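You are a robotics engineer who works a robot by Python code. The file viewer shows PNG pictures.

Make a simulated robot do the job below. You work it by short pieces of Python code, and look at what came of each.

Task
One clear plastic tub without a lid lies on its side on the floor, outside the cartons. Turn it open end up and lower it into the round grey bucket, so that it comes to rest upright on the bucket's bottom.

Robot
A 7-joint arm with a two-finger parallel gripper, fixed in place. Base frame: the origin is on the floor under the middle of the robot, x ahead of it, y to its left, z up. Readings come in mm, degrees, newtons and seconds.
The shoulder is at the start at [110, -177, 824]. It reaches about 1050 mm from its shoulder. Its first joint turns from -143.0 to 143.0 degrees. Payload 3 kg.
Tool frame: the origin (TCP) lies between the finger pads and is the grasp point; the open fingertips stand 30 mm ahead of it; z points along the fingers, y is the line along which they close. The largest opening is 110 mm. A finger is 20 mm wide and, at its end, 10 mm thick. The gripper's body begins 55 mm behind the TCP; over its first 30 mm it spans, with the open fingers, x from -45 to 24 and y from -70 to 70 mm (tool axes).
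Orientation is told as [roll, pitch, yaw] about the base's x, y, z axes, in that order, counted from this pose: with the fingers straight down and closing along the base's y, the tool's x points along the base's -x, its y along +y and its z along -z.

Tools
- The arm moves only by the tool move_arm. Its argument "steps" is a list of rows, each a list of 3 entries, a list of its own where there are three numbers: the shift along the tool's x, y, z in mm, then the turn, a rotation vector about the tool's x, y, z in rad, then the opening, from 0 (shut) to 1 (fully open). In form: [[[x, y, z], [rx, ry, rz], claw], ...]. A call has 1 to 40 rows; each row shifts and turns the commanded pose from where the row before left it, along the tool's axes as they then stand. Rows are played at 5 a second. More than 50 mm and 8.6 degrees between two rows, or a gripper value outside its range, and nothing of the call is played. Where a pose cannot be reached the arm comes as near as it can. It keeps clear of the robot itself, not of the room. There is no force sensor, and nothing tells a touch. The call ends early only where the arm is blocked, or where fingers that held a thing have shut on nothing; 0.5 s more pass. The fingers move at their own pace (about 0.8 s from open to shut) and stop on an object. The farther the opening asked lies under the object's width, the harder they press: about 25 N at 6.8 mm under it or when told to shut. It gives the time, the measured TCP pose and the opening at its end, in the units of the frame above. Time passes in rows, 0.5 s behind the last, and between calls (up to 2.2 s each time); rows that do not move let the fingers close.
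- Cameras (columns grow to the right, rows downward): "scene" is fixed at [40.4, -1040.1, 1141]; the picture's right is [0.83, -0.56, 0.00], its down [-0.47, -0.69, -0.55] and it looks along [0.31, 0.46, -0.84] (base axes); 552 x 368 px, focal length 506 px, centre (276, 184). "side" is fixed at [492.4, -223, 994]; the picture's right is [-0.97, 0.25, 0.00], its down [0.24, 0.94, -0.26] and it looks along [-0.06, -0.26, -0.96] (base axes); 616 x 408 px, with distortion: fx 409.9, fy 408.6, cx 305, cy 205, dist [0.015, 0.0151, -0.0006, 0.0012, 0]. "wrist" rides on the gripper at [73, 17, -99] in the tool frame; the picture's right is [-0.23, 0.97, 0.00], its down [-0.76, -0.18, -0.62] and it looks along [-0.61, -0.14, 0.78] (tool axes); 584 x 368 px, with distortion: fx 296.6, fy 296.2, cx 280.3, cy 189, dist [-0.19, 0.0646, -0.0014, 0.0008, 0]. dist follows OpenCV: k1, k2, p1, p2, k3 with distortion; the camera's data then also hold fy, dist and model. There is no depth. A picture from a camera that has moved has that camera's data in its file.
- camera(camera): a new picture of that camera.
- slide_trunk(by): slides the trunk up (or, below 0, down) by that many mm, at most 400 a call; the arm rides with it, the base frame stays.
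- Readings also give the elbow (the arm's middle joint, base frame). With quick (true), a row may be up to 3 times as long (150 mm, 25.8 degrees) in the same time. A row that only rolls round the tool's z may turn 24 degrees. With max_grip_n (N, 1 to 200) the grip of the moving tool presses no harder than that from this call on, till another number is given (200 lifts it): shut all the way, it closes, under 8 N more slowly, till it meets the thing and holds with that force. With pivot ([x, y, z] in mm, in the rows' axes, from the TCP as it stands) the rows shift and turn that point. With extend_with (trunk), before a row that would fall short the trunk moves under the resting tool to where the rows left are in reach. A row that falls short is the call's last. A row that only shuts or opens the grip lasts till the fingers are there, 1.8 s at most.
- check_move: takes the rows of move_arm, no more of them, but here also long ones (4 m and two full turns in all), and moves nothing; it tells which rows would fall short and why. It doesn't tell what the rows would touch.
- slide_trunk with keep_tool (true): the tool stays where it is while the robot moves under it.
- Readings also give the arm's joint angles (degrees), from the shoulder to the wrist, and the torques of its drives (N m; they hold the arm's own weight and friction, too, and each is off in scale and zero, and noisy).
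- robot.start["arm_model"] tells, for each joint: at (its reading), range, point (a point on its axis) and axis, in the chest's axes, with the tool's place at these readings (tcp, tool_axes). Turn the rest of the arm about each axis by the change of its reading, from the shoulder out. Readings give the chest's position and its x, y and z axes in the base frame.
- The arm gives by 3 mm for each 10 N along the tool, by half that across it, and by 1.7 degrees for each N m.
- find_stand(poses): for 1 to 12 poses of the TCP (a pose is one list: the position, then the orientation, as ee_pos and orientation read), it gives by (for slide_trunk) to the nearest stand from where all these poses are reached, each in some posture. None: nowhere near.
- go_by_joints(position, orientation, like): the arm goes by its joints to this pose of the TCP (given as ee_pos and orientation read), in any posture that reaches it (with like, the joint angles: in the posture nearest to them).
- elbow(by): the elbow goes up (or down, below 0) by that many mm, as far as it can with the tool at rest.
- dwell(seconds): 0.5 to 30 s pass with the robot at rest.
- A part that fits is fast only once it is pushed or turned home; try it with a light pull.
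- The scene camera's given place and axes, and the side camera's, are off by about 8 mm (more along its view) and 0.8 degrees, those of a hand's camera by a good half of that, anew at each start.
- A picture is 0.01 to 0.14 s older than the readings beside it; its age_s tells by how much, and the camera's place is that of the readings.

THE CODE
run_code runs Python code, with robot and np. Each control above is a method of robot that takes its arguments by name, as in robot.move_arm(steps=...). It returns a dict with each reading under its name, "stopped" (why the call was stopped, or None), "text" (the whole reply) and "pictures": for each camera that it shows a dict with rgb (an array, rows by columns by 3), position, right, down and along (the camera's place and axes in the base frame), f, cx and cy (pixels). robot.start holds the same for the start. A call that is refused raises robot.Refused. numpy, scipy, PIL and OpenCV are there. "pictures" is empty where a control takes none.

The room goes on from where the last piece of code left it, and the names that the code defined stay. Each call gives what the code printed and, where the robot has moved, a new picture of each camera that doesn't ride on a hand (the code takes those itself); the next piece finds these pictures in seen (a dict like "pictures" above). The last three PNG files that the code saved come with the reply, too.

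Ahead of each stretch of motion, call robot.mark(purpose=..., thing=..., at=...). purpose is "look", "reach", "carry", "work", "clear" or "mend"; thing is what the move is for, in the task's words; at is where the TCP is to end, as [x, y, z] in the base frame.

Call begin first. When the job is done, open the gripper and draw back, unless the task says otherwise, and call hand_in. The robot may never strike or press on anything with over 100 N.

Request:
begin()

```text
The code runs in /workdir/runs/start0.
time: 0.0
ee_pos: [566.7, -221.9, 304.1]
orientation: [0.0, 0.0, -0.1]
finger_gap: 110.0
joint angles: [-12.4, 7.8, 34.7, 26.4, 76.7, -39.4, 29.0]
joint torques: [-0.54, 8.79, 3.51, 1.12, -0.23, 0.19, -0.3]
elbow: [381.3, -323.7, 505.4]
trunk travel left (down, up): [-131.0, 759.0]
chest position: [1.2, -1.6, 739.5]
chest axes: [[1.0, 0.0002, -0.0015], [-0.0002, 1.0, 0.0017], [0.0015, -0.0017, 1.0]]
at 0 s; pictures: scene, side
```

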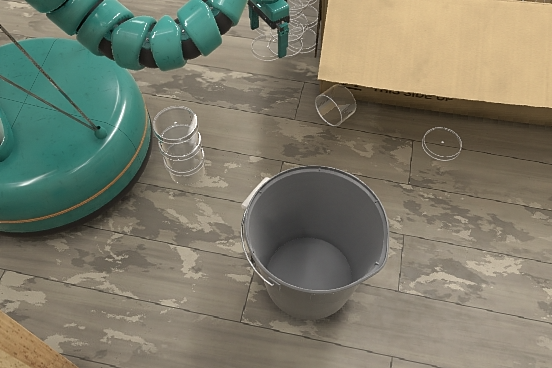

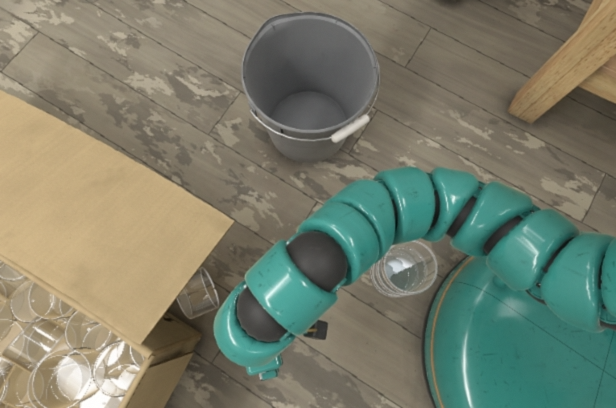

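```python
from PIL import Image
import cv2, json
s=robot.start
print({k:v for k,v in s.items() if k not in('pictures',)})
P={}
for c in ['scene','side','wrist']:
    r=robot.camera(camera=c)
    p=r['pictures'][c]; P[c]=p
    print(c,{k:v for k,v in p.items() if k!='rgb'})
    Image.fromarray(p['rgb']).resize((p['rgb'].shape[1]*2,p['rgb'].shape[0]*2),Image.LANCZOS).save(c+'.png')
```

```text
{'stopped': None, 'text': 'time: 0.0\nee_pos: [566.7, -221.9, 304.1]\norientation: [0.0, 0.0, -0.1]\nfinger_gap: 110.0\njoint angles: [-12.4, 7.8, 34.7, 26.4, 76.7, -39.4, 29.0]\njoint torques: [-0.54, 8.79, 3.51, 1.12, -0.23, 0.19, -0.3]\nelbow: [381.3, -323.7, 505.4]\ntrunk travel left (down, up): [-131.0, 759.0]\nchest position: [1.2, -1.6, 739.5]\nchest axes: [[1.0, 0.0002, -0.0015], [-0.0002, 1.0, 0.0017], [0.0015, -0.0017, 1.0]]', 'time': 0.0, 'ee_pos': [566.7, -221.9, 304.1], 'orientation': [0.0, 0.0, -0.1], 'finger_gap': 110.0, 'joint angles': [-12.4, 7.8, 34.7, 26.4, 76.7, -39.4, 29.0], 'joint torques': [-0.54, 8.79, 3.51, 1.12, -0.23, 0.19, -0.3], 'elbow': [381.3, -323.7, 505.4], 'trunk travel left (down, up)': [-131.0, 759.0], 'chest position': [1.2, -1.6, 739.5], 'chest axes': [[1.0, 0.0002, -0.0015], [-0.0002, 1.0, 0.0017], [0.0015, -0.0017, 1.0]], 'arm_model': {'at': [-12.38, 7.83, 34.73, 26.43, 76.72, -39.36, 29.03], 'range': [[-141.0, 141.0], [-24.0, 37.0], [-36.0, 36.0], [-17.0, 37.0], [-164.0, 164.0], [-39.0, 39.0], [-172.0, 172.0]], 'point': [[108.8, -175.8, 85.6], [135.0, -170.5, -126.7], [189.3, -196.8, -235.4], [378.1, -323.1, -233.4], [428.3, -295.1, -202.7], [566.0, -218.8, -237.9], [566.1, -218.9, -297.9]], 'axis': [[0.0015, -0.0017, -1.0], [0.643, -2.9303, 0.006], [-1.7904, -0.3945, -0.7992], [-1.1628, -1.6848, 3.4365], [0.7704, 0.4295, 0.4712], [1.4565, -2.6227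, 0.0091], [0.0021, -0.0023, -1.0]], 'slides': [False, False, False, False, False, False, False], 'tcp': [566.4, -219.2, -432.9], 'tool_axes': [[-1.0, -0.0004, -0.0021], [-0.0003, 1.0, -0.0023], [0.0021, -0.0023, -1.0]]}}
scene {'position': array([   40.4, -1040.1,  1141. ]), 'right': array([ 0.8295, -0.5584,  0.    ]), 'down': array([-0.4665, -0.693 , -0.5496]), 'along': array([ 0.3069,  0.456 , -0.8354]), 'f': 505.5, 'cx': 276.0, 'cy': 184.0, 'age_s': 0.048}
side {'position': array([ 492.4, -223. ,  994. ]), 'right': array([-0.9694,  0.2453,  0.    ]), 'down': array([ 0.2366,  0.935 , -0.2642]), 'along': array([-0.0648, -0.2562, -0.9645]), 'f': 409.9, 'cx': 305.0, 'cy': 205.0, 'fy': 408.6, 'dist': array([ 0.015 ,  0.0151, -0.0006,  0.0012,  0.    ]), 'model': 'radial', 'age_s': 0.039}
wrist {'position': array([ 496. , -203.4,  402. ]), 'right': array([2.261e-01, 9.741e-01, 3.000e-04]), 'down': array([ 0.7616, -0.177 ,  0.6233]), 'along': array([ 0.6072, -0.1407, -0.7819]), 'f': 296.6, 'cx': 280.3, 'cy': 189.0, 'fy': 296.2, 'dist': array([-0.19  ,  0.0646, -0.0014,  0.0008,  0.    ]), 'model': 'radial', 'age_s': 0.039}
at 0 s; pictures: scene.png, side.png, wrist.png
```

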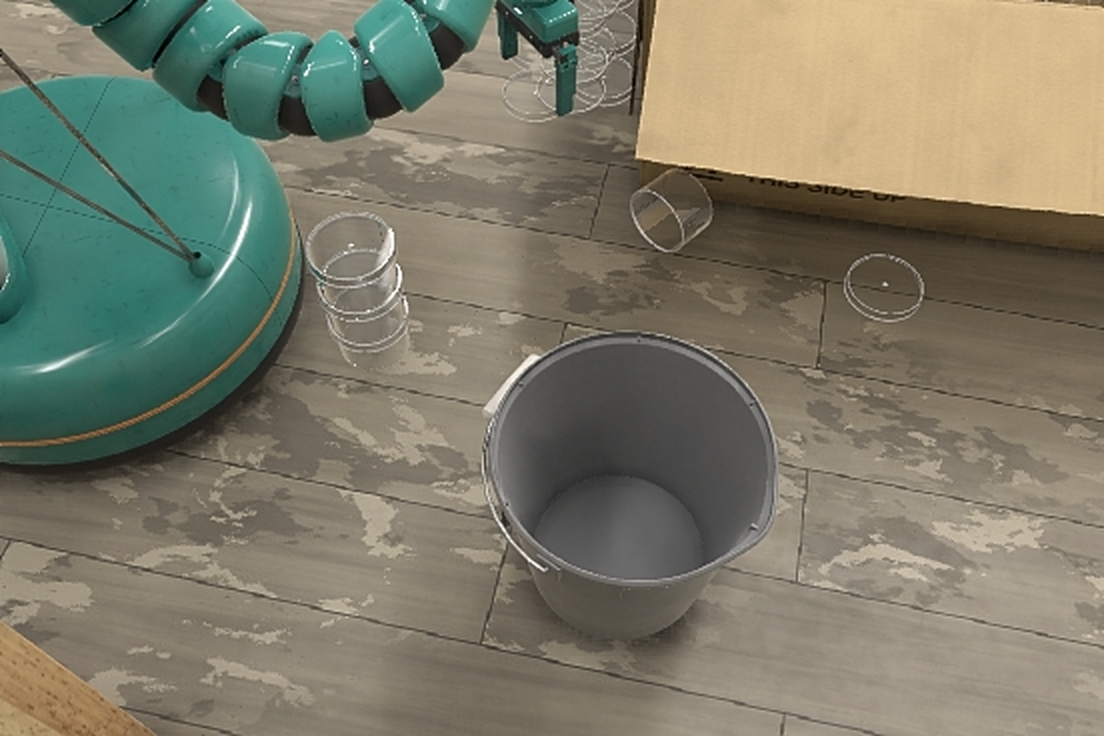

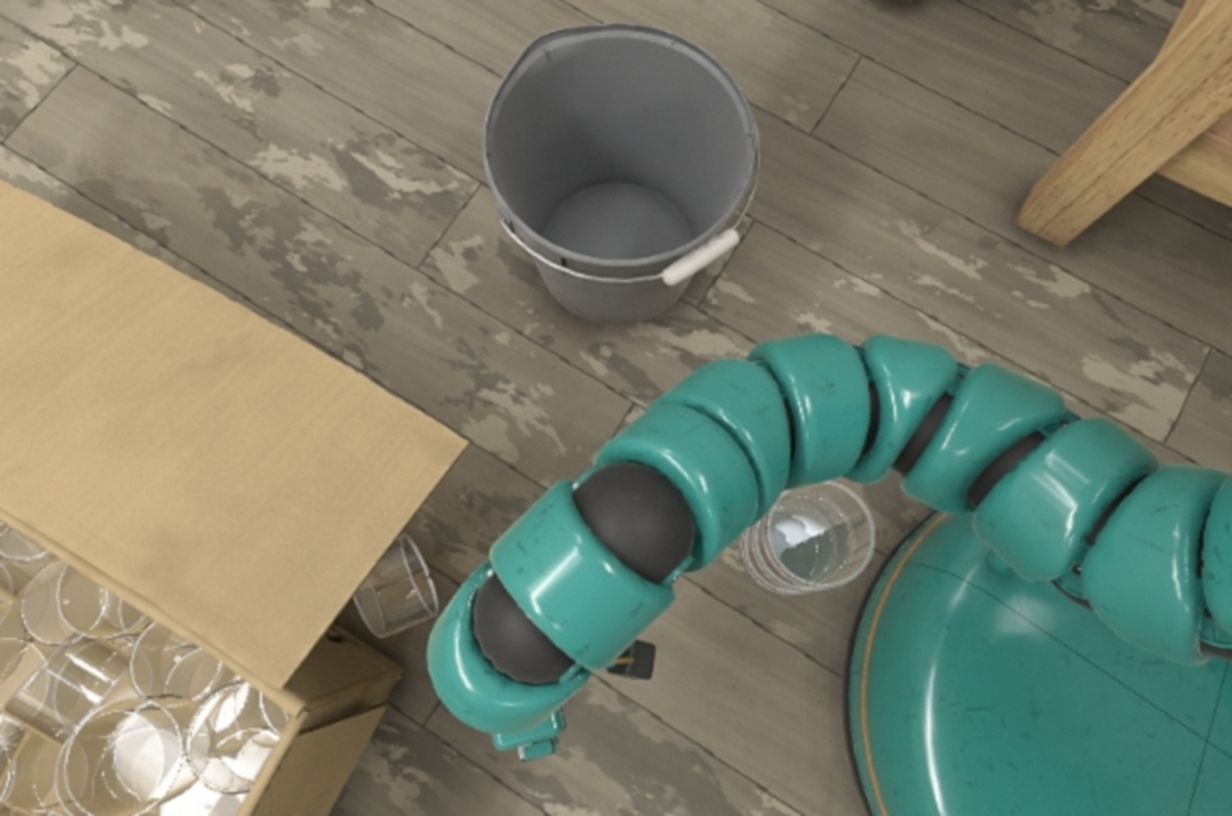

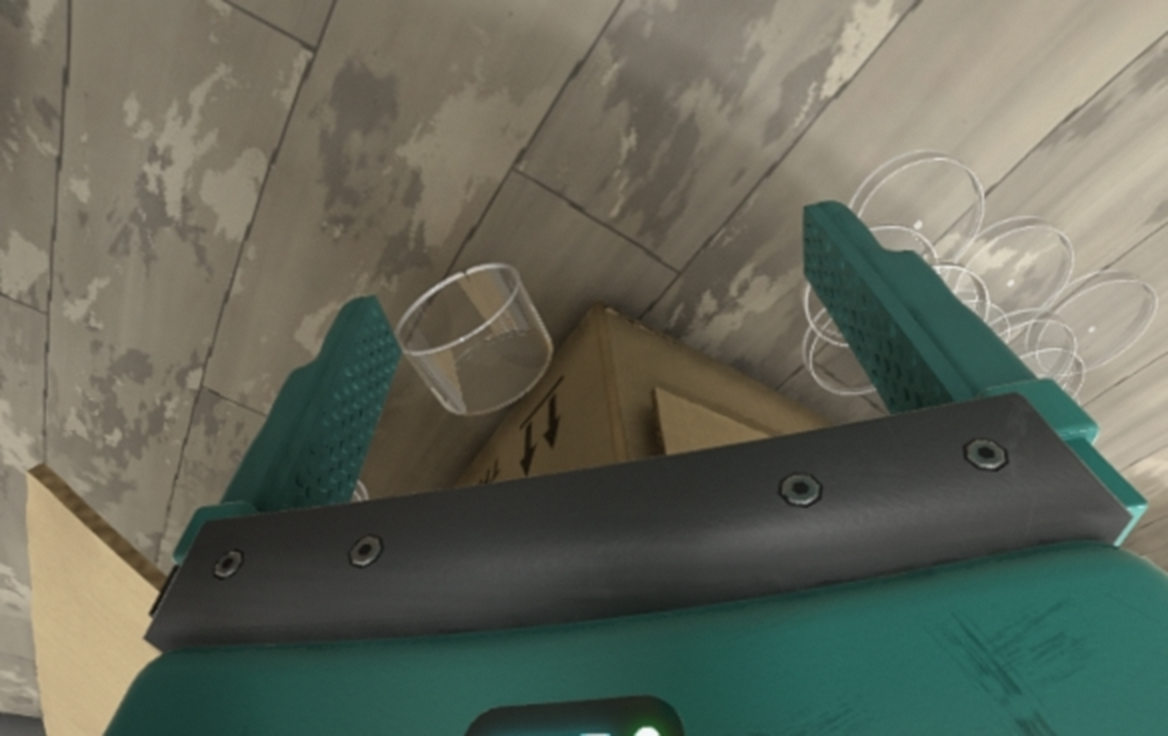

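```python
from scipy.spatial.transform import Rotation as Rot
from scipy.optimize import least_squares
def Kd(p):
    K=np.array([[p['f'],0,p['cx']],[0,p.get('fy',p['f']),p['cy']],[0,0,1.]])
    d=np.array(p.get('dist',np.zeros(5)),float)
    return K,d
def Rc(p): return np.array([p['right'],p['down'],p['along']],float)
def proj(p,X):
    X=np.atleast_2d(np.array(X,float))
    K,d=Kd(p)
    Y=(X-np.array(p['position']))@Rc(p).T
    x=Y[:,0]/Y[:,2];y=Y[:,1]/Y[:,2]
    r2=x*x+y*y
    rad=1+d[0]*r2+d[1]*r2*r2+d[4]*r2**3
    xd=x*rad+2*d[2]*x*y+d[3]*(r2+2*x*x)
    yd=y*rad+d[2]*(r2+2*y*y)+2*d[3]*x*y
    return np.c_[K[0,0]*xd+K[0,2],K[1,1]*yd+K[1,2]]
def ray(p,uv):
    K,d=Kd(p)
    n=cv2.undistortPointsIter(np.array([[uv]],float),K,d,None,None,(3,100,1e-9))[0,0]
    v=Rc(p).T@np.array([n[0],n[1],1]);return v/np.linalg.norm(v)
def onz(p,uv,z):
    v=ray(p,uv);o=np.array(p['position']);return o+v*(z-o[2])/v[2]
def tri(obs):
    A=np.zeros((3,3));b=np.zeros(3)
    for p,uv in obs:
        v=ray(p,uv);M=np.eye(3)-np.outer(v,v);A+=M;b+=M@np.array(p['position'])
    X=np.linalg.solve(A,b)
    return X,[np.round(proj(p,X)[0]-uv,1) for p,uv in obs]
def crop(p,x0,y0,x1,y1,k,name,curves=(),grid=10):
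    im=cv2.resize(p['rgb'][y0:y1,x0:x1],None,fx=k,fy=k,interpolation=cv2.INTER_CUBIC).copy()
    if grid:
        for x in range((x0//grid+1)*grid,x1,grid):
            X=int((x-x0+.5)*k);cv2.line(im,(X,0),(X,8),(255,255,0),1);cv2.putText(im,str(x),(X-12,20),0,.38,(255,255,0),1)
        for y in range((y0//grid+1)*grid,y1,grid):
            Y=int((y-y0+.5)*k);cv2.line(im,(0,Y),(8,Y),(255,255,0),1);cv2.putText(im,str(y),(10,Y+4),0,.38,(255,255,0),1)
    for X,col in curves:
        uv=(proj(p,X)-[x0,y0]+.5)*k-.5
        for q in uv:
            if np.all(np.abs(q)<1e4): cv2.circle(im,(int(round(q[0])),int(round(q[1]))),1,col,-1)
    Image.fromarray(im).save(name)
crop(P['scene'],300,70,370,140,13,'a.png')
crop(P['side'],160,255,240,335,12,'b.png')
crop(P['wrist'],185,120,305,220,9,'c.png')
```

```text
at 0 s; pictures: a.png, b.png, c.png
```

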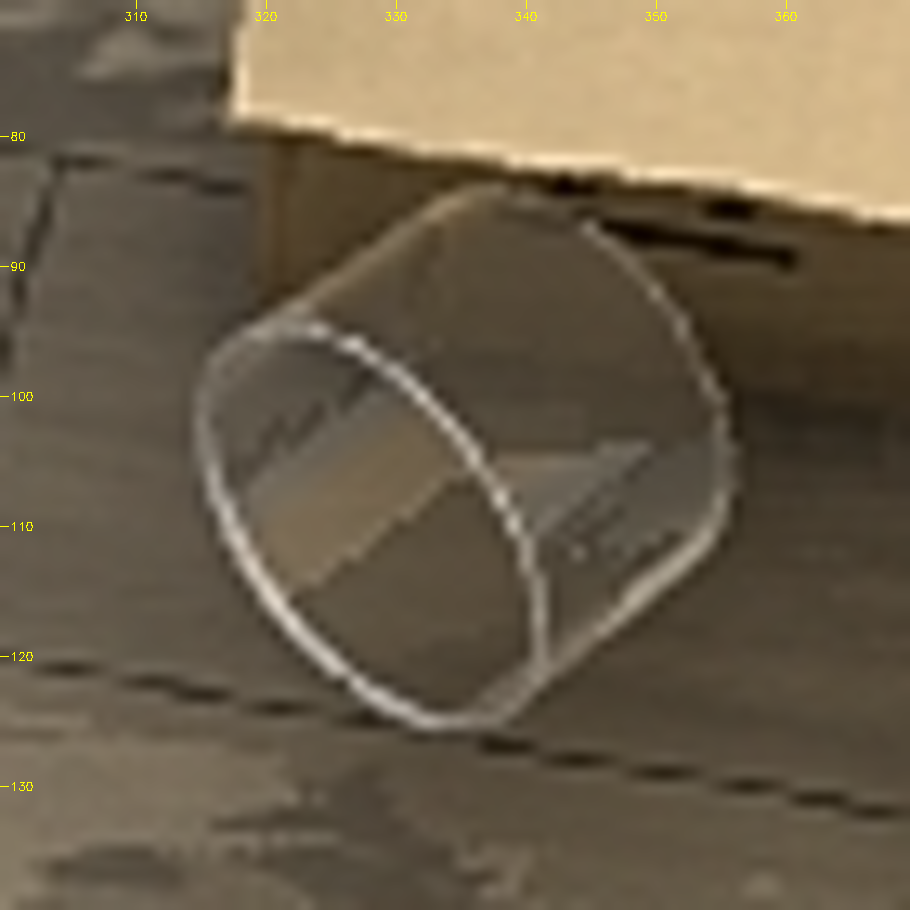

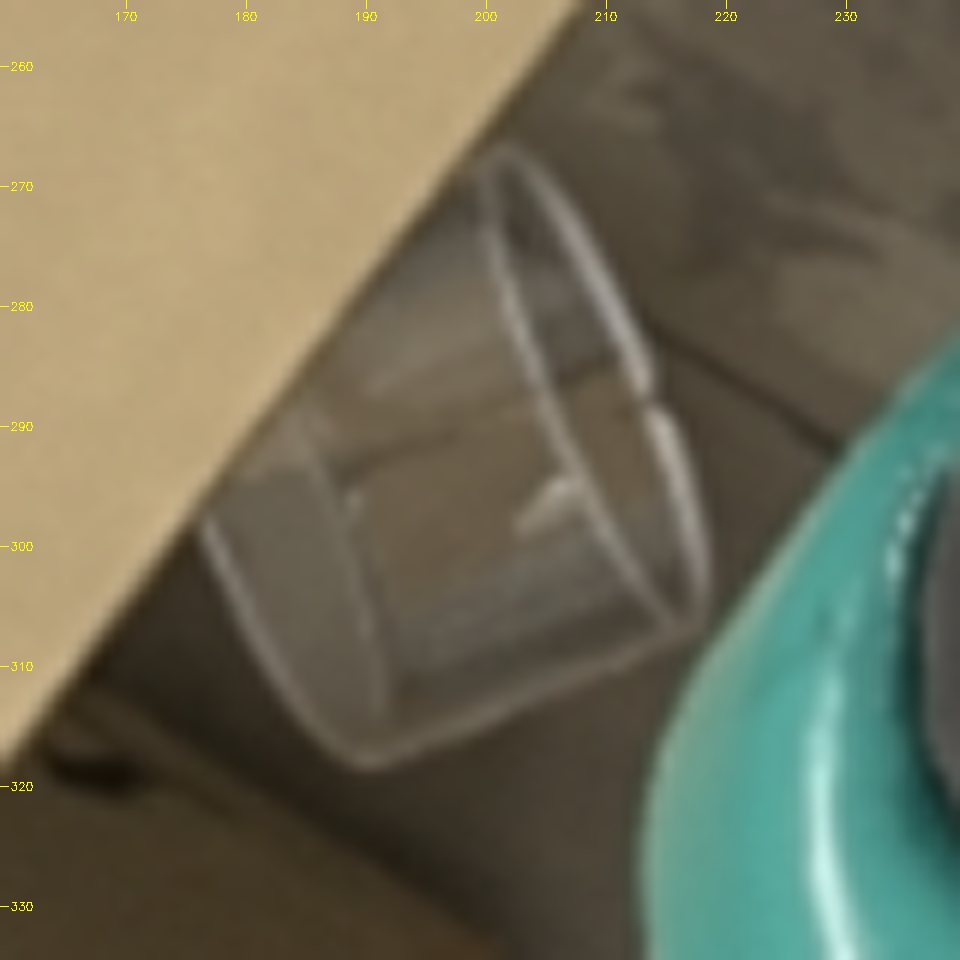

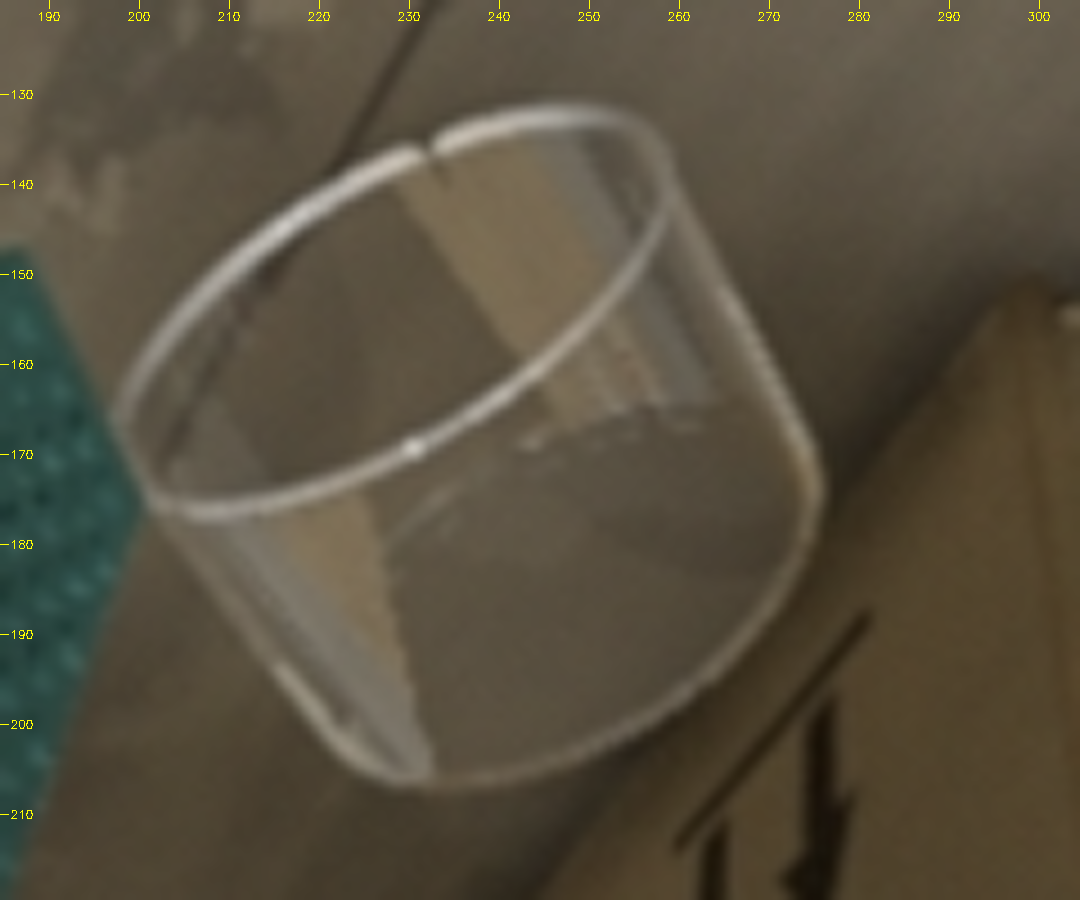

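```python
def cp(pts,x0,y0,k): return (np.array(pts,float)+.5)/k-.5+[x0,y0]
rim={'scene':cp([(297,326),(350,343),(410,390),(470,455),(515,525),(540,600),(538,675),(490,718),(440,723),(380,698),(330,660),(280,603),(235,530),(208,460),(203,395),(235,345)],300,70,13),
'side':cp([(500,150),(545,190),(590,260),(640,365),(680,470),(703,560),(698,620),(660,605),(620,550),(570,450),(525,340),(495,245),(485,185)],160,255,12),
'wrist':cp([(120,415),(160,340),(230,268),(310,205),(400,160),(480,128),(570,113),(640,128),(665,190),(635,262),(580,328),(500,395),(412,448),(310,492),(220,512),(155,497)],185,120,9)}
bot={'scene':cp([(520,195),(590,230),(655,292),(705,375),(728,450),(722,520)],300,70,13),
'side':cp([(207,530),(245,610),(290,690),(335,750),(370,765)],160,255,12),
'wrist':cp([(430,785),(510,778),(600,745),(700,690),(770,615),(810,540),(818,480)],185,120,9)}
def circ(c,n,r,N=180):
    n=np.array(n,float);n/=np.linalg.norm(n)
    a=np.cross(n,[0,0,1.]) if abs(n[2])<.9 else np.cross(n,[1.,0,0])
    a/=np.linalg.norm(a);b=np.cross(n,a);t=np.linspace(0,2*np.pi,N,endpoint=False)[:,None]
    return np.array(c)+r*(np.cos(t)*a+np.sin(t)*b)
def cdist(p,C,pts):
    uv=proj(p,C);a=uv;b=np.roll(uv,-1,0);d=b-a
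    out=[]
    for q in pts:
        t=np.clip(((q-a)*d).sum(1)/((d*d).sum(1)+1e-12),0,1)
        e=q-(a+t[:,None]*d);i=np.argmin((e*e).sum(1))
        out.append(np.linalg.norm(e[i])*np.sign(d[i,0]*e[i,1]-d[i,1]*e[i,0]))
    return np.array(out)
def tubm(x):
    cx,cy,az,R,r,H=x[:6]
    t=np.arctan2(R-r,H)
    n=np.array([np.cos(az)*np.cos(t),np.sin(az)*np.cos(t),np.sin(t)])
    c=np.array([cx,cy,R*np.cos(t)+1])
    return c,n,R,c-n*H,r
for cams in (['scene'],['side'],['wrist'],['scene','side','wrist']):
    def f(x):
        c,n,R,cb,r=tubm(x)
        return np.concatenate([np.r_[cdist(P[k],circ(c,n,R),rim[k]),cdist(P[k],circ(cb,n,r),bot[k])] for k in cams])
    s_=least_squares(f,[690,-330,np.pi+.1,48,42,65],x_scale=[1,1,.02,1,1,1])
    print(cams,np.round(s_.x,2),np.degrees(s_.x[2]),np.sqrt(np.mean(s_.fun**2)))
def ortho(p,z=0,x0=200,x1=1100,y0=-950,y1=50):
    xs,ys=np.meshgrid(np.arange(x0,x1),np.arange(y1,y0,-1))
    X=np.c_[xs.ravel(),ys.ravel(),np.full(xs.size,z)]
    uv=proj(p,X).astype(np.float32)
    Y=(X-p['position'])@Rc(p).T
    uv[(Y[:,2]<0)|(np.hypot(Y[:,0],Y[:,1])>1.6*Y[:,2])]=-10
    uv=uv.reshape(xs.shape+(2,))
    im=cv2.remap(p['rgb'],uv[...,0],uv[...,1],cv2.INTER_CUBIC)
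    return im
for k in P:
    im=ortho(P[k]).copy()
    for x in range(200,1100,100):
        for y in range(-900,50,100):
            cv2.drawMarker(im,(x-200,50-y),(255,0,0),0,6)
    Image.fromarray(im).save('o_'+k+'.png')
```

```text
['scene'] [ 704.78 -319.05    3.31   50.3    50.45   60.97] 189.77917068495123 0.14925030578774878
['side'] [ 686.23 -340.67    3.32   48.24   47.48   62.95] 190.21181289384697 0.09278562675783121
['wrist'] [ 690.11 -324.26    3.31   48.07   47.     61.33] 189.91533643054166 0.2275058621653569
['scene', 'side', 'wrist'] [ 689.24 -330.16    3.31   54.07   57.43   56.22] 189.43831991828952 2.7085046726322934
at 0 s; pictures: o_scene.png, o_side.png, o_wrist.png
```

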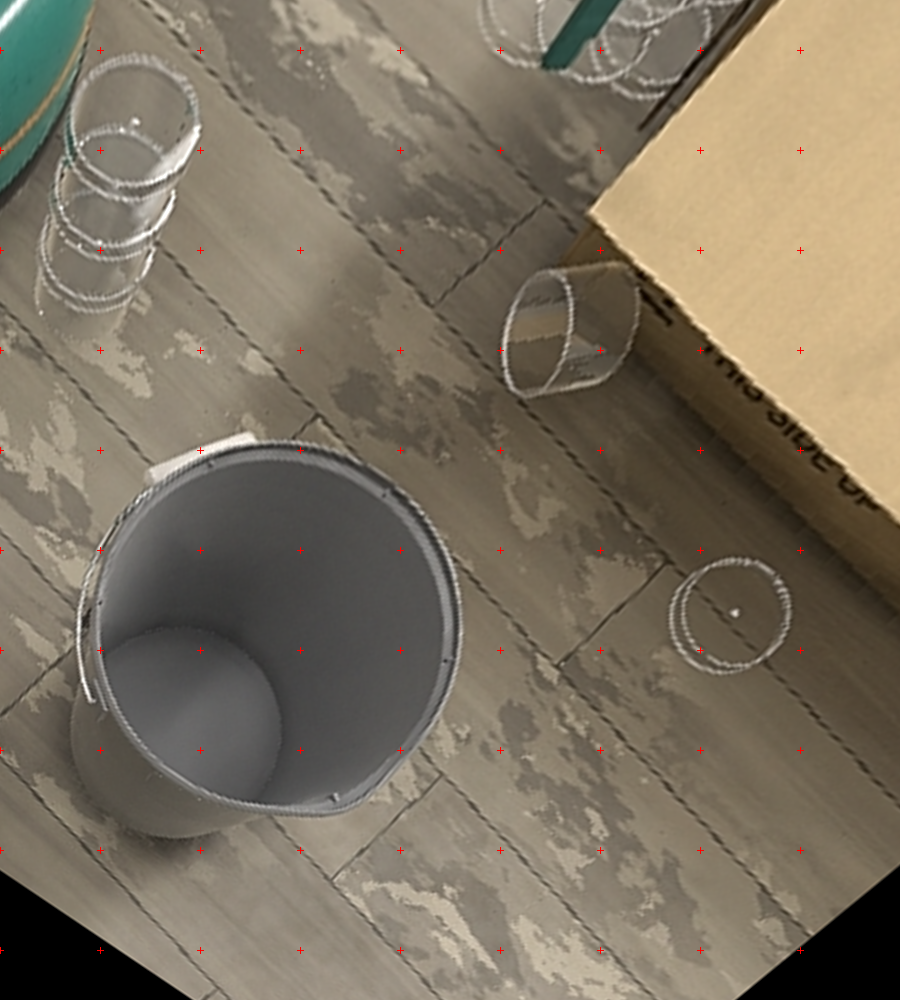

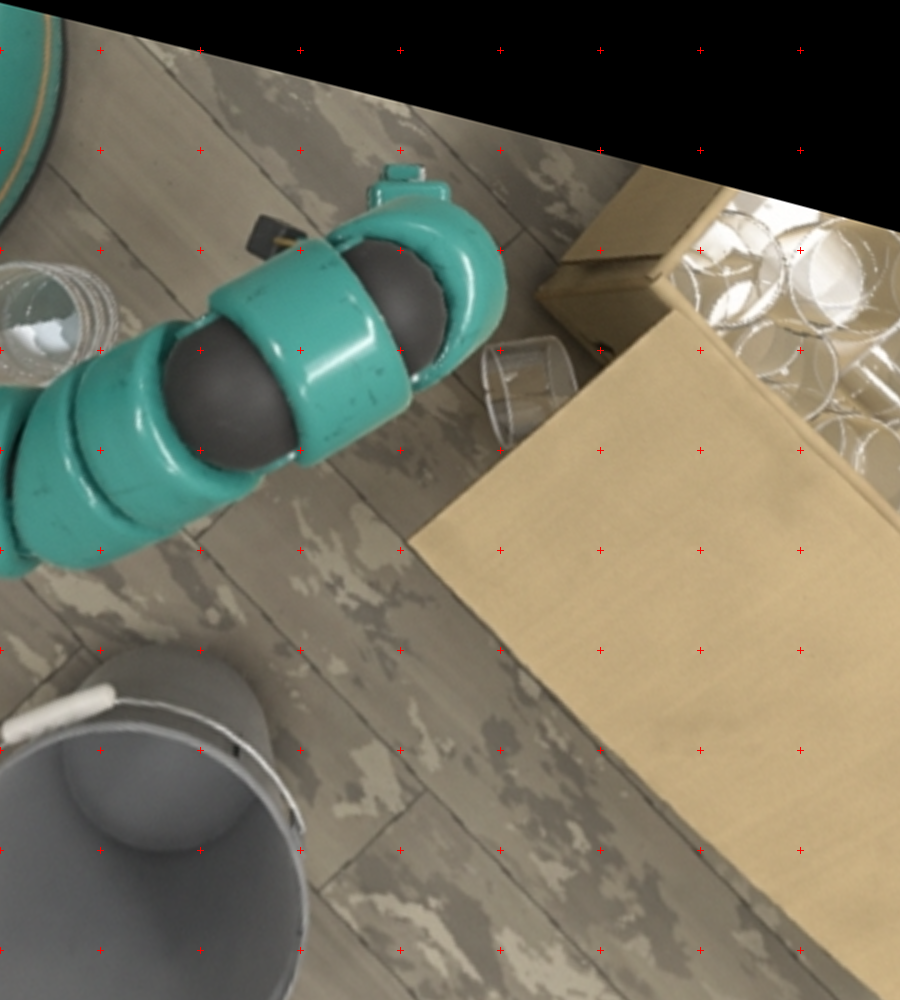

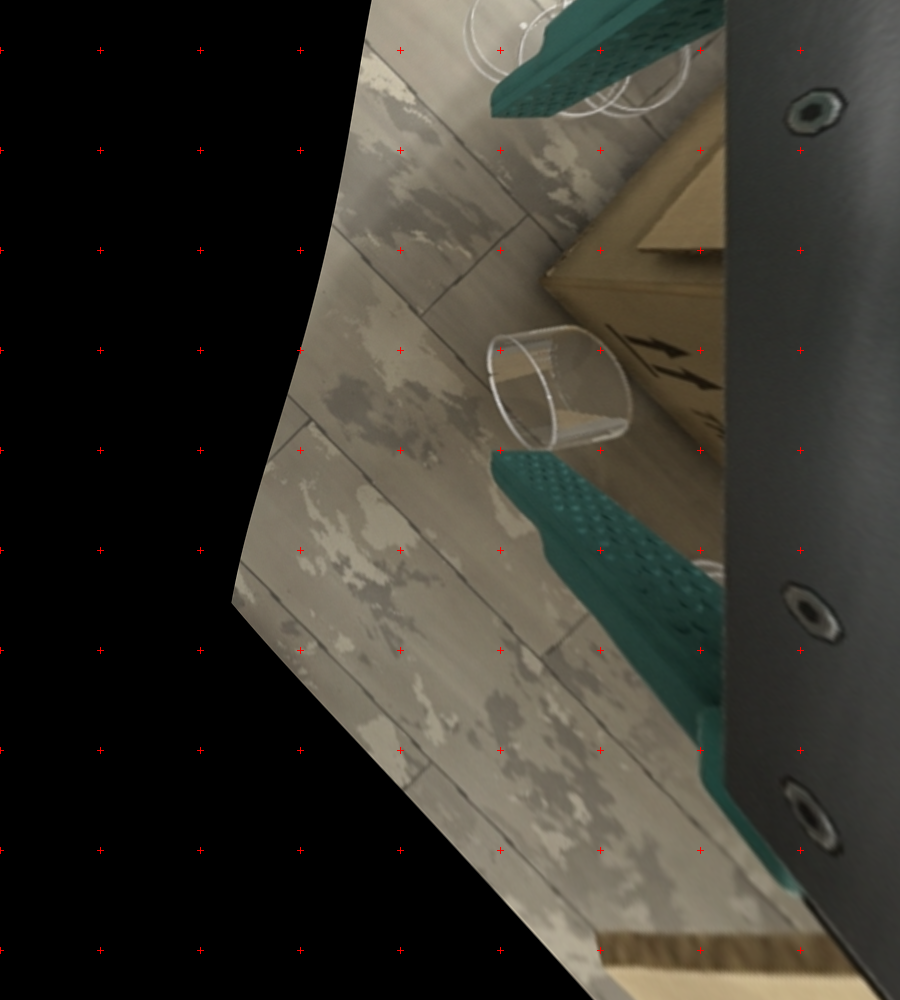

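```python
O={k:cv2.cvtColor(ortho(P[k]),cv2.COLOR_RGB2GRAY).astype(np.float32) for k in P}
def hp(a): return cv2.GaussianBlur(a,(0,0),2)-cv2.GaussianBlur(a,(0,0),14)
def floormask(p):
    im=ortho(p).astype(float);r,g,b=im[...,0],im[...,1],im[...,2]
    m=(r>30)&(r>g)&(r<1.42*b)&(r>1.08*b)
    return m
def match(pa,pb,h=32,sr=40,step=32,th=.75):
    A=hp(cv2.cvtColor(ortho(pa),cv2.COLOR_RGB2GRAY).astype(np.float32));B=hp(cv2.cvtColor(ortho(pb),cv2.COLOR_RGB2GRAY).astype(np.float32))
    ma,mb=floormask(pa),floormask(pb);out=[]
    for y in range(h+sr,1000-h-sr,step):
        for x in range(h+sr,900-h-sr,step):
            if ma[y-h:y+h+1,x-h:x+h+1].mean()<.98: continue
            T=A[y-h:y+h+1,x-h:x+h+1]
            gy,gx=np.gradient(T);ev=np.linalg.eigvalsh([[(gx*gx).mean(),(gx*gy).mean()],[(gx*gy).mean(),(gy*gy).mean()]])
            if ev[0]<.08 or ev[0]/ev[1]<.18: continue
            r=cv2.matchTemplate(B[y-h-sr:y+h+sr+1,x-h-sr:x+h+sr+1],T,cv2.TM_CCOEFF_NORMED)
            _,mx,_,l=cv2.minMaxLoc(r)
            if mx<th or min(l)<1 or max(l)>=2*sr: continue
            i,j=l
            dx=i-sr+.5*(r[j,i-1]-r[j,i+1])/(r[j,i-1]-2*r[j,i]+r[j,i+1]);dy=j-sr+.5*(r[j-1,i]-r[j+1,i])/(r[j-1,i]-2*r[j,i]+r[j+1,i])
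            X=int(x+dx);Y=int(y+dy)
            if mb[Y-h:Y+h+1,X-h:X+h+1].mean()<.98: continue
            out.append((proj(pa,[200+x,50-y,0])[0],proj(pb,[200+x+dx,50-y-dy,0])[0],(200+x,50-y,round(float(dx),1),round(float(-dy),1),round(mx,2))))
    return out
M={}
for a,b in [('scene','side'),('scene','wrist'),('side','wrist')]:
    M[a,b]=match(P[a],P[b]);print(a,b,len(M[a,b]),[m[2] for m in M[a,b]])
crop(P['scene'],240,0,310,70,13,'a.png')
crop(P['wrist'],100,130,220,270,7,'b.png')
crop(P['wrist'],390,85,530,225,7,'c.png')
```

```text
scene side 51 [(432, -54, -11.7, -31.6, 0.84), (464, -54, -12.6, -30.7, 0.9), (496, -54, -13.7, -30.9, 0.9), (528, -54, -15.1, -32.4, 0.88), (496, -86, -14.1, -29.1, 0.93), (528, -86, -14.8, -28.8, 0.94), (752, -118, -21.7, -29.2, 0.94), (688, -662, -16.3, -14.7, 0.96), (720, -662, -17.3, -15.3, 0.96), (688, -694, -16.2, -14.6, 0.96), (720, -694, -17.2, -14.4, 0.97), (752, -694, -18.0, -14.6, 0.96), (784, -694, -18.5, -14.5, 0.78), (656, -726, -15.4, -14.1, 0.94), (720, -726, -17.2, -14.1, 0.97), (752, -726, -17.8, -14.0, 0.97), (784, -726, -18.4, -14.1, 0.96), (816, -726, -20.2, -13.4, 0.75), (624, -758, -14.9, -13.4, 0.93), (656, -758, -15.4, -14.0, 0.94), (720, -758, -16.8, -13.0, 0.96), (752, -758, -17.2, -13.7, 0.96), (784, -758, -18.3, -13.4, 0.97), (816, -758, -18.6, -13.0, 0.97), (592, -790, -14.2, -12.9, 0.84), (624, -790, -14.5, -13.2, 0.91), (656, -790, -15.8, -12.5, 0.93), (752, -790, -16.9, -12.6, 0.95), (784, -790, -18.0, -12.7, 0.97), (816, -790, -18.4, -13.1, 0.98), (848, -790, -19.1, -12.9, 0.97), (560, -822, -13.1, -12.1, 0.94), (592, -822, -13.7, -12.0, 0.95), (624, -822, -14.6, -11.6, 0.97), (656, -822, -15.1, -11.9, 0.97), (688, -822, -15.8, -12.7, 0.95), (784, -822, -17.7, -12.0, 0.97), (816, -822, -18.6, -12.3, 0.97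), (848, -822, -19.2, -12.5, 0.98), (880, -822, -19.2, -12.7, 0.97), (560, -854, -13.1, -12.1, 0.95), (592, -854, -13.5, -11.7, 0.96), (624, -854, -14.6, -11.6, 0.97), (656, -854, -14.8, -11.7, 0.98), (688, -854, -15.2, -12.0, 0.97), (720, -854, -16.3, -12.2, 0.96), (816, -854, -17.7, -11.7, 0.96), (848, -854, -18.9, -12.0, 0.98), (880, -854, -19.3, -12.1, 0.98), (912, -854, -19.8, -12.0, 0.96), (944, -854, -21.1, -12.2, 0.85)]
scene wrist 54 [(624, -86, -13.8, -16.1, 0.9), (752, -86, -17.2, -17.0, 0.83), (784, -86, -18.0, -16.7, 0.87), (624, -118, -12.4, -15.5, 0.91), (752, -118, -18.1, -15.3, 0.93), (624, -150, -12.3, -13.9, 0.94), (656, -150, -13.2, -13.9, 0.94), (688, -150, -15.7, -13.3, 0.92), (592, -182, -9.9, -13.0, 0.88), (624, -182, -12.4, -13.1, 0.94), (656, -182, -14.0, -12.7, 0.94), (688, -182, -15.2, -12.4, 0.94), (656, -214, -14.3, -11.5, 0.91), (688, -214, -14.8, -12.0, 0.88), (592, -278, -10.8, -9.0, 0.91), (560, -310, -8.8, -7.2, 0.86), (592, -310, -10.6, -6.3, 0.96), (624, -310, -11.4, -7.0, 0.94), (560, -342, -8.4, -5.1, 0.93), (592, -342, -10.2, -5.7, 0.95), (624, -342, -11.0, -6.0, 0.96), (592, -374, -9.9, -3.9, 0.94), (624, -374, -11.4, -4.0, 0.92), (624, -406, -11.5, -2.9, 0.89), (720, -630, -15.3, 7.6, 0.95), (688, -662, -12.2, 10.4, 0.93), (720, -662, -14.1, 9.1, 0.92), (752, -662, -16.5, 10.3, 0.93), (688, -694, -12.4, 10.8, 0.93), (720, -694, -14.1, 11.8, 0.96), (752, -694, -16.0, 11.4, 0.93), (784, -694, -16.9, 11.2, 0.94), (656, -726, -11.1, 13.6, 0.75), (720, -726, -14.3, 12.9, 0.95), (752, -726, -15.6, 13.1, 0.94), (784, -726, -17.1, 13.3, 0.94), (816, -726, -19.1, 13.7, 0.91), (720, -758, -13.6, 15.3, 0.92), (752, -758, -15.2, 14.3, 0.93), (784, -758, -17.1, 15.1, 0.95), (816, -758, -17.5, 15.5, 0.96), (752, -790, -15.1, 17.0, 0.91), (784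, -790, -17.3, 16.8, 0.94), (816, -790, -18.2, 16.5, 0.95), (848, -790, -19.7, 17.2, 0.95), (784, -822, -16.2, 17.9, 0.94), (816, -822, -18.5, 17.9, 0.94), (848, -822, -20.1, 18.6, 0.95), (880, -822, -20.8, 18.9, 0.93), (816, -854, -17.3, 21.2, 0.85), (848, -854, -19.8, 20.4, 0.92), (880, -854, -20.8, 20.5, 0.93), (912, -854, -21.9, 21.0, 0.9), (944, -854, -25.3, 19.5, 0.82)]
side wrist 56 [(720, -150, 3.9, 13.8, 0.83), (752, -150, 3.4, 14.0, 0.96), (624, -406, 5.2, 17.2, 0.78), (560, -438, 6.1, 18.0, 0.96), (592, -438, 5.7, 17.9, 0.91), (528, -470, 7.0, 18.4, 0.98), (560, -470, 6.4, 18.4, 0.99), (496, -502, 8.0, 18.5, 0.95), (528, -502, 6.9, 19.2, 0.99), (560, -502, 6.5, 19.4, 0.98), (496, -534, 7.5, 20.2, 0.97), (528, -534, 6.7, 20.0, 0.99), (560, -534, 6.3, 20.3, 0.99), (592, -534, 6.4, 20.5, 0.91), (496, -566, 7.7, 20.8, 0.97), (528, -566, 6.6, 20.5, 0.98), (560, -566, 6.0, 20.7, 0.98), (592, -566, 5.6, 20.7, 0.98), (528, -598, 7.2, 22.1, 0.98), (560, -598, 6.2, 21.9, 0.99), (592, -598, 5.9, 21.8, 0.99), (624, -598, 5.5, 21.8, 0.96), (560, -630, 6.9, 22.3, 0.98), (592, -630, 5.9, 22.3, 0.97), (624, -630, 5.2, 22.7, 0.97), (592, -662, 5.2, 24.9, 0.96), (624, -662, 5.1, 24.3, 0.98), (656, -662, 4.2, 24.8, 0.98), (688, -662, 2.9, 24.7, 0.97), (592, -694, 5.5, 25.4, 0.85), (624, -694, 5.1, 25.4, 0.98), (656, -694, 4.1, 25.5, 0.99), (688, -694, 3.3, 25.8, 0.98), (720, -694, 2.1, 25.8, 0.96), (624, -726, 5.8, 26.2, 0.86), (656, -726, 4.5, 26.3, 0.97), (688, -726, 3.1, 26.6, 0.98), (720, -726, 2.5, 26.6, 0.98), (752, -726, 1.4, 27.1, 0.97), (688, -758, 3.3, 28.2, 0.97), (720, -758, 2.2, 27.8, 0.98), (752, -758, 1.3, 28.0, 0.99), (784, -758, 1.1, 28.0, 0.99), (720, -790, 2.6, 28.9, 0.97), (752, -790, 1.3, 29.2, 0.98), (784, -790, 0.9, 29.0, 0.99), (816, -790, -0.1, 29.5, 0.98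), (752, -822, 1.5, 29.8, 0.98), (784, -822, 0.8, 29.9, 0.99), (816, -822, -0.1, 30.3, 0.98), (848, -822, -1.1, 30.9, 0.98), (752, -854, 1.5, 31.5, 0.85), (784, -854, 1.1, 31.6, 0.97), (816, -854, -0.7, 32.0, 0.97), (848, -854, -1.3, 32.0, 0.97), (880, -854, -1.6, 32.3, 0.98)]
at 0 s; pictures: a.png, b.png, c.png
```

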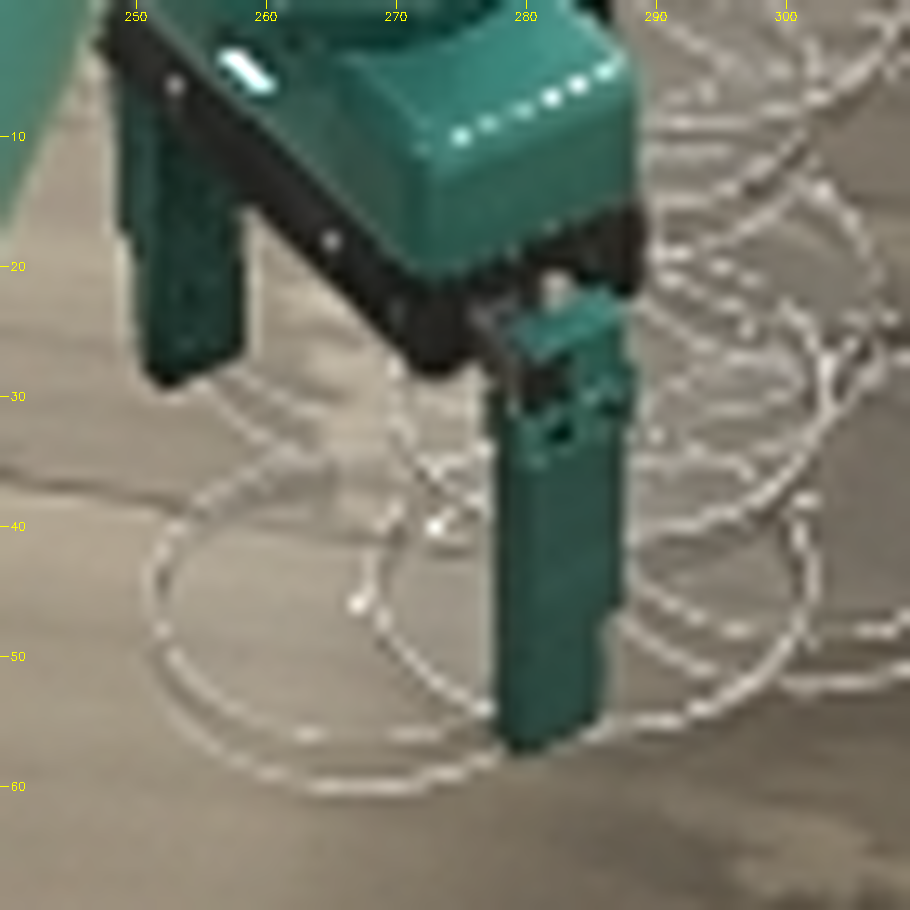

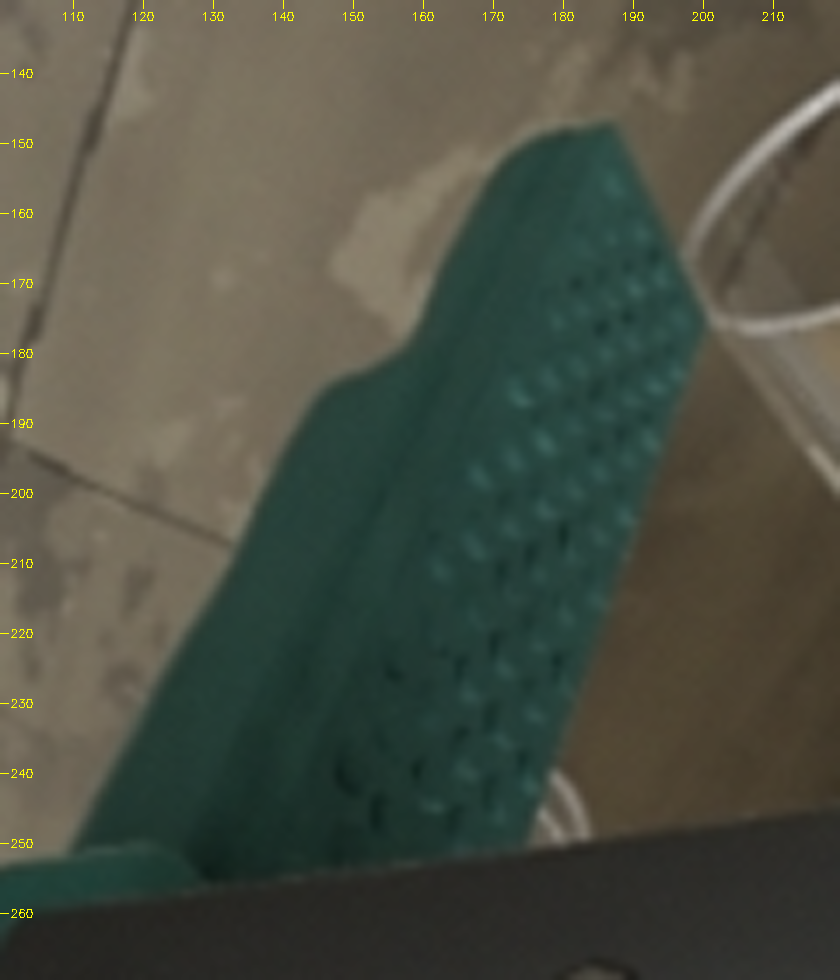

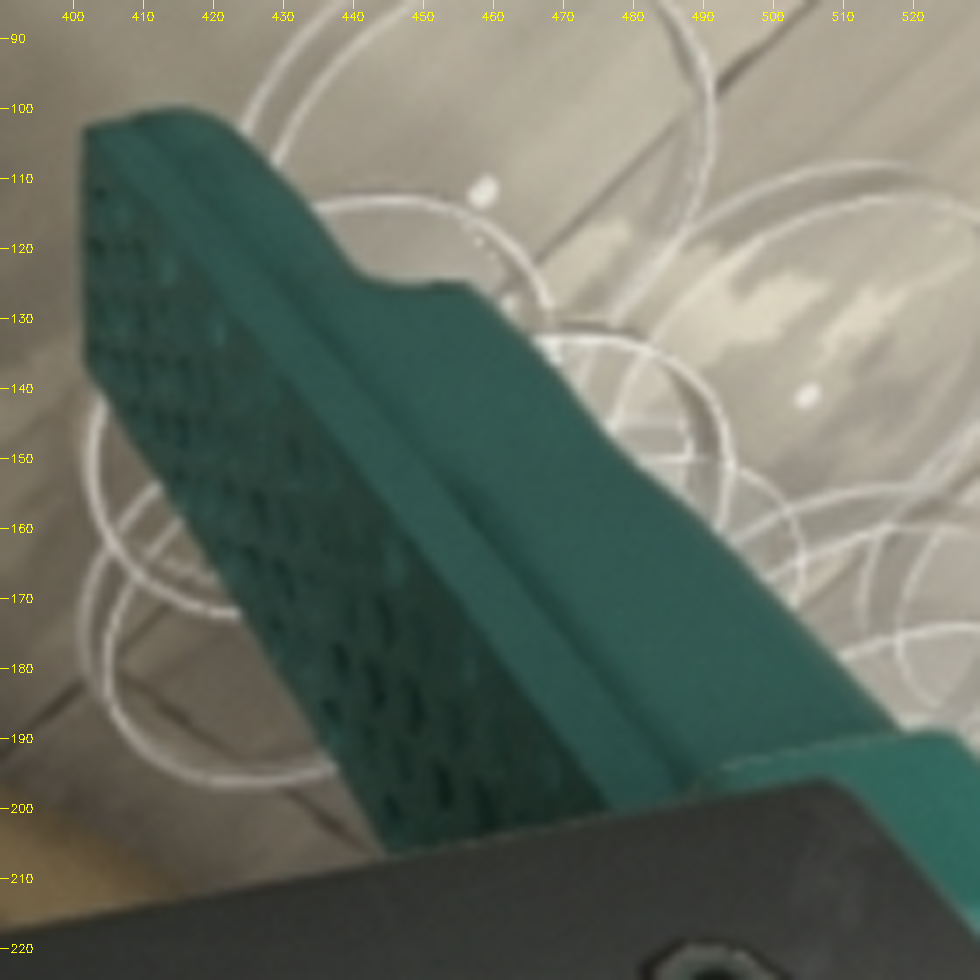

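```python
R0=np.diag([-1.,1,-1])
def Rtool(o): return Rot.from_euler('xyz',o,degrees=True).as_matrix()@R0
def ori(R): return Rot.from_matrix(R@R0).as_euler('xyz',degrees=True)
T0=np.array(s['ee_pos']);RT0=Rtool(s['orientation'])
def adj(p,x):
    q=dict(p);R=Rc(p);q['position']=np.array(p['position'])+R.T@x[:3]
    U,_,Vt=np.linalg.svd(R);R=U@Vt
    Rn=Rot.from_rotvec(np.radians(x[3:6])).as_matrix()@R
    q['right'],q['down'],q['along']=Rn;return q
def rays(p,uv):
    K,d=Kd(p)
    n=cv2.undistortPointsIter(np.array(uv,float).reshape(-1,1,2),K,d,None,None,(3,100,1e-9))[:,0]
    return np.c_[n,np.ones(len(n))]@Rc(p)
def onzs(p,uv,z=0):
    v=rays(p,uv);o=np.array(p['position']);return o+v*((z-o[2])/v[:,2])[:,None]
names=['scene','side','wrist']
print('wrist cam in tool',RT0.T@(P['wrist']['position']-T0))
def fb(x,verbose=False):
    Q={k:adj(P[k],x[6*i:6*i+6]) for i,k in enumerate(names)}
    res=[x[:18]/np.r_[5,5,8,.5,.5,.5,5,5,8,.5,.5,.5,3,3,4,.3,.3,.3]]
    for (a,b),m in M.items():
        m=[q for q in m if q[2][4]>.9]
        e=(onzs(Q[a],[q[0] for q in m])-onzs(Q[b],[q[1] for q in m]))[:,:2]
        res.append(e.ravel()/1.0)
        if verbose: print(a,b,e.std(0))
    w=x[24]
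    F=np.array([[w,-55,30],[-w,-55,30],[w,55,30],[-w,55,30]])@RT0.T+T0
    e=proj(Q['wrist'],F)-[(187.3,147),(201,175.5),(401.5,103),(401.7,136.5)];res.append(e.ravel()/1.)
    if verbose: print(e)
    F=np.array([[w,55,30],[-w,55,30],[w,-63,30],[-w,-63,30]])@RT0.T+T0
    e=proj(Q['scene'],F)-[(252,29.5),(258.3,26.8),(279,57.7),(285.6,55)];res.append(e.ravel()/.8)
    if verbose: print(e)
    c,n,R,cb,r=tubm(x[18:24])
    for k in names:
        e=np.r_[cdist(Q[k],circ(c,n,R),rim[k]),cdist(Q[k],circ(cb,n,r),bot[k])];res.append(e/.5)
        if verbose: print(k,e.std())
    return np.concatenate(res)
x0=np.r_[np.zeros(18),690,-325,3.31,48,47,61,9]
sol=least_squares(fb,x0,x_scale='jac');fb(sol.x,True)
print(np.round(sol.x[:18].reshape(3,6),2),np.round(sol.x[18:],2))
print(np.round(np.sqrt(np.diag(np.linalg.inv(sol.jac.T@sol.jac))),2))
CX={k:sol.x[6*i:6*i+6] for i,k in enumerate(names)}
Q={k:adj(P[k],CX[k]) for k in names}
crop(P['scene'],230,155,400,330,6,'a.png')
crop(P['side'],230,0,395,170,6,'b.png')
crop(P['wrist'],0,210,120,368,6,'c.png')
```

```text
wrist cam in tool [ 70.73218089  18.37657711 -97.9       ]
scene side [0.25782413 0.27400472]
scene wrist [0.42660049 0.39795907]
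side wrist [0.30938771 0.33056471]
[[ 0.21690132 -0.10057741]
 [-0.00301343 -0.34031066]
 [-0.3292027   0.23176628]
 [-0.49869939  0.43951273]]
[[-0.16864018  0.29746389]
 [-0.06723896  0.13445657]
 [-0.59762063 -0.10108282]
 [-0.64209485 -0.52048076]]
scene 0.2522578054998528
side 0.17156086851810212
wrist 0.24131885012877746
[[-0.29 -0.17 18.97  0.64 -0.06 -0.06]
 [-3.27  0.82  0.48  0.24 -0.04 -0.06]
 [-7.82  1.42 -4.89  0.21  0.41  0.05]] [ 689.74 -336.64    3.31   48.71   47.76   62.16    9.48]
[3.04 2.64 3.23 0.11 0.11 0.14 2.16 2.46 1.81 0.14 0.14 0.15 0.44 0.37
 0.67 0.09 0.13 0.13 0.69 0.63 0.01 0.23 0.43 0.5  0.28]
at 0 s; pictures: a.png, b.png, c.png
```

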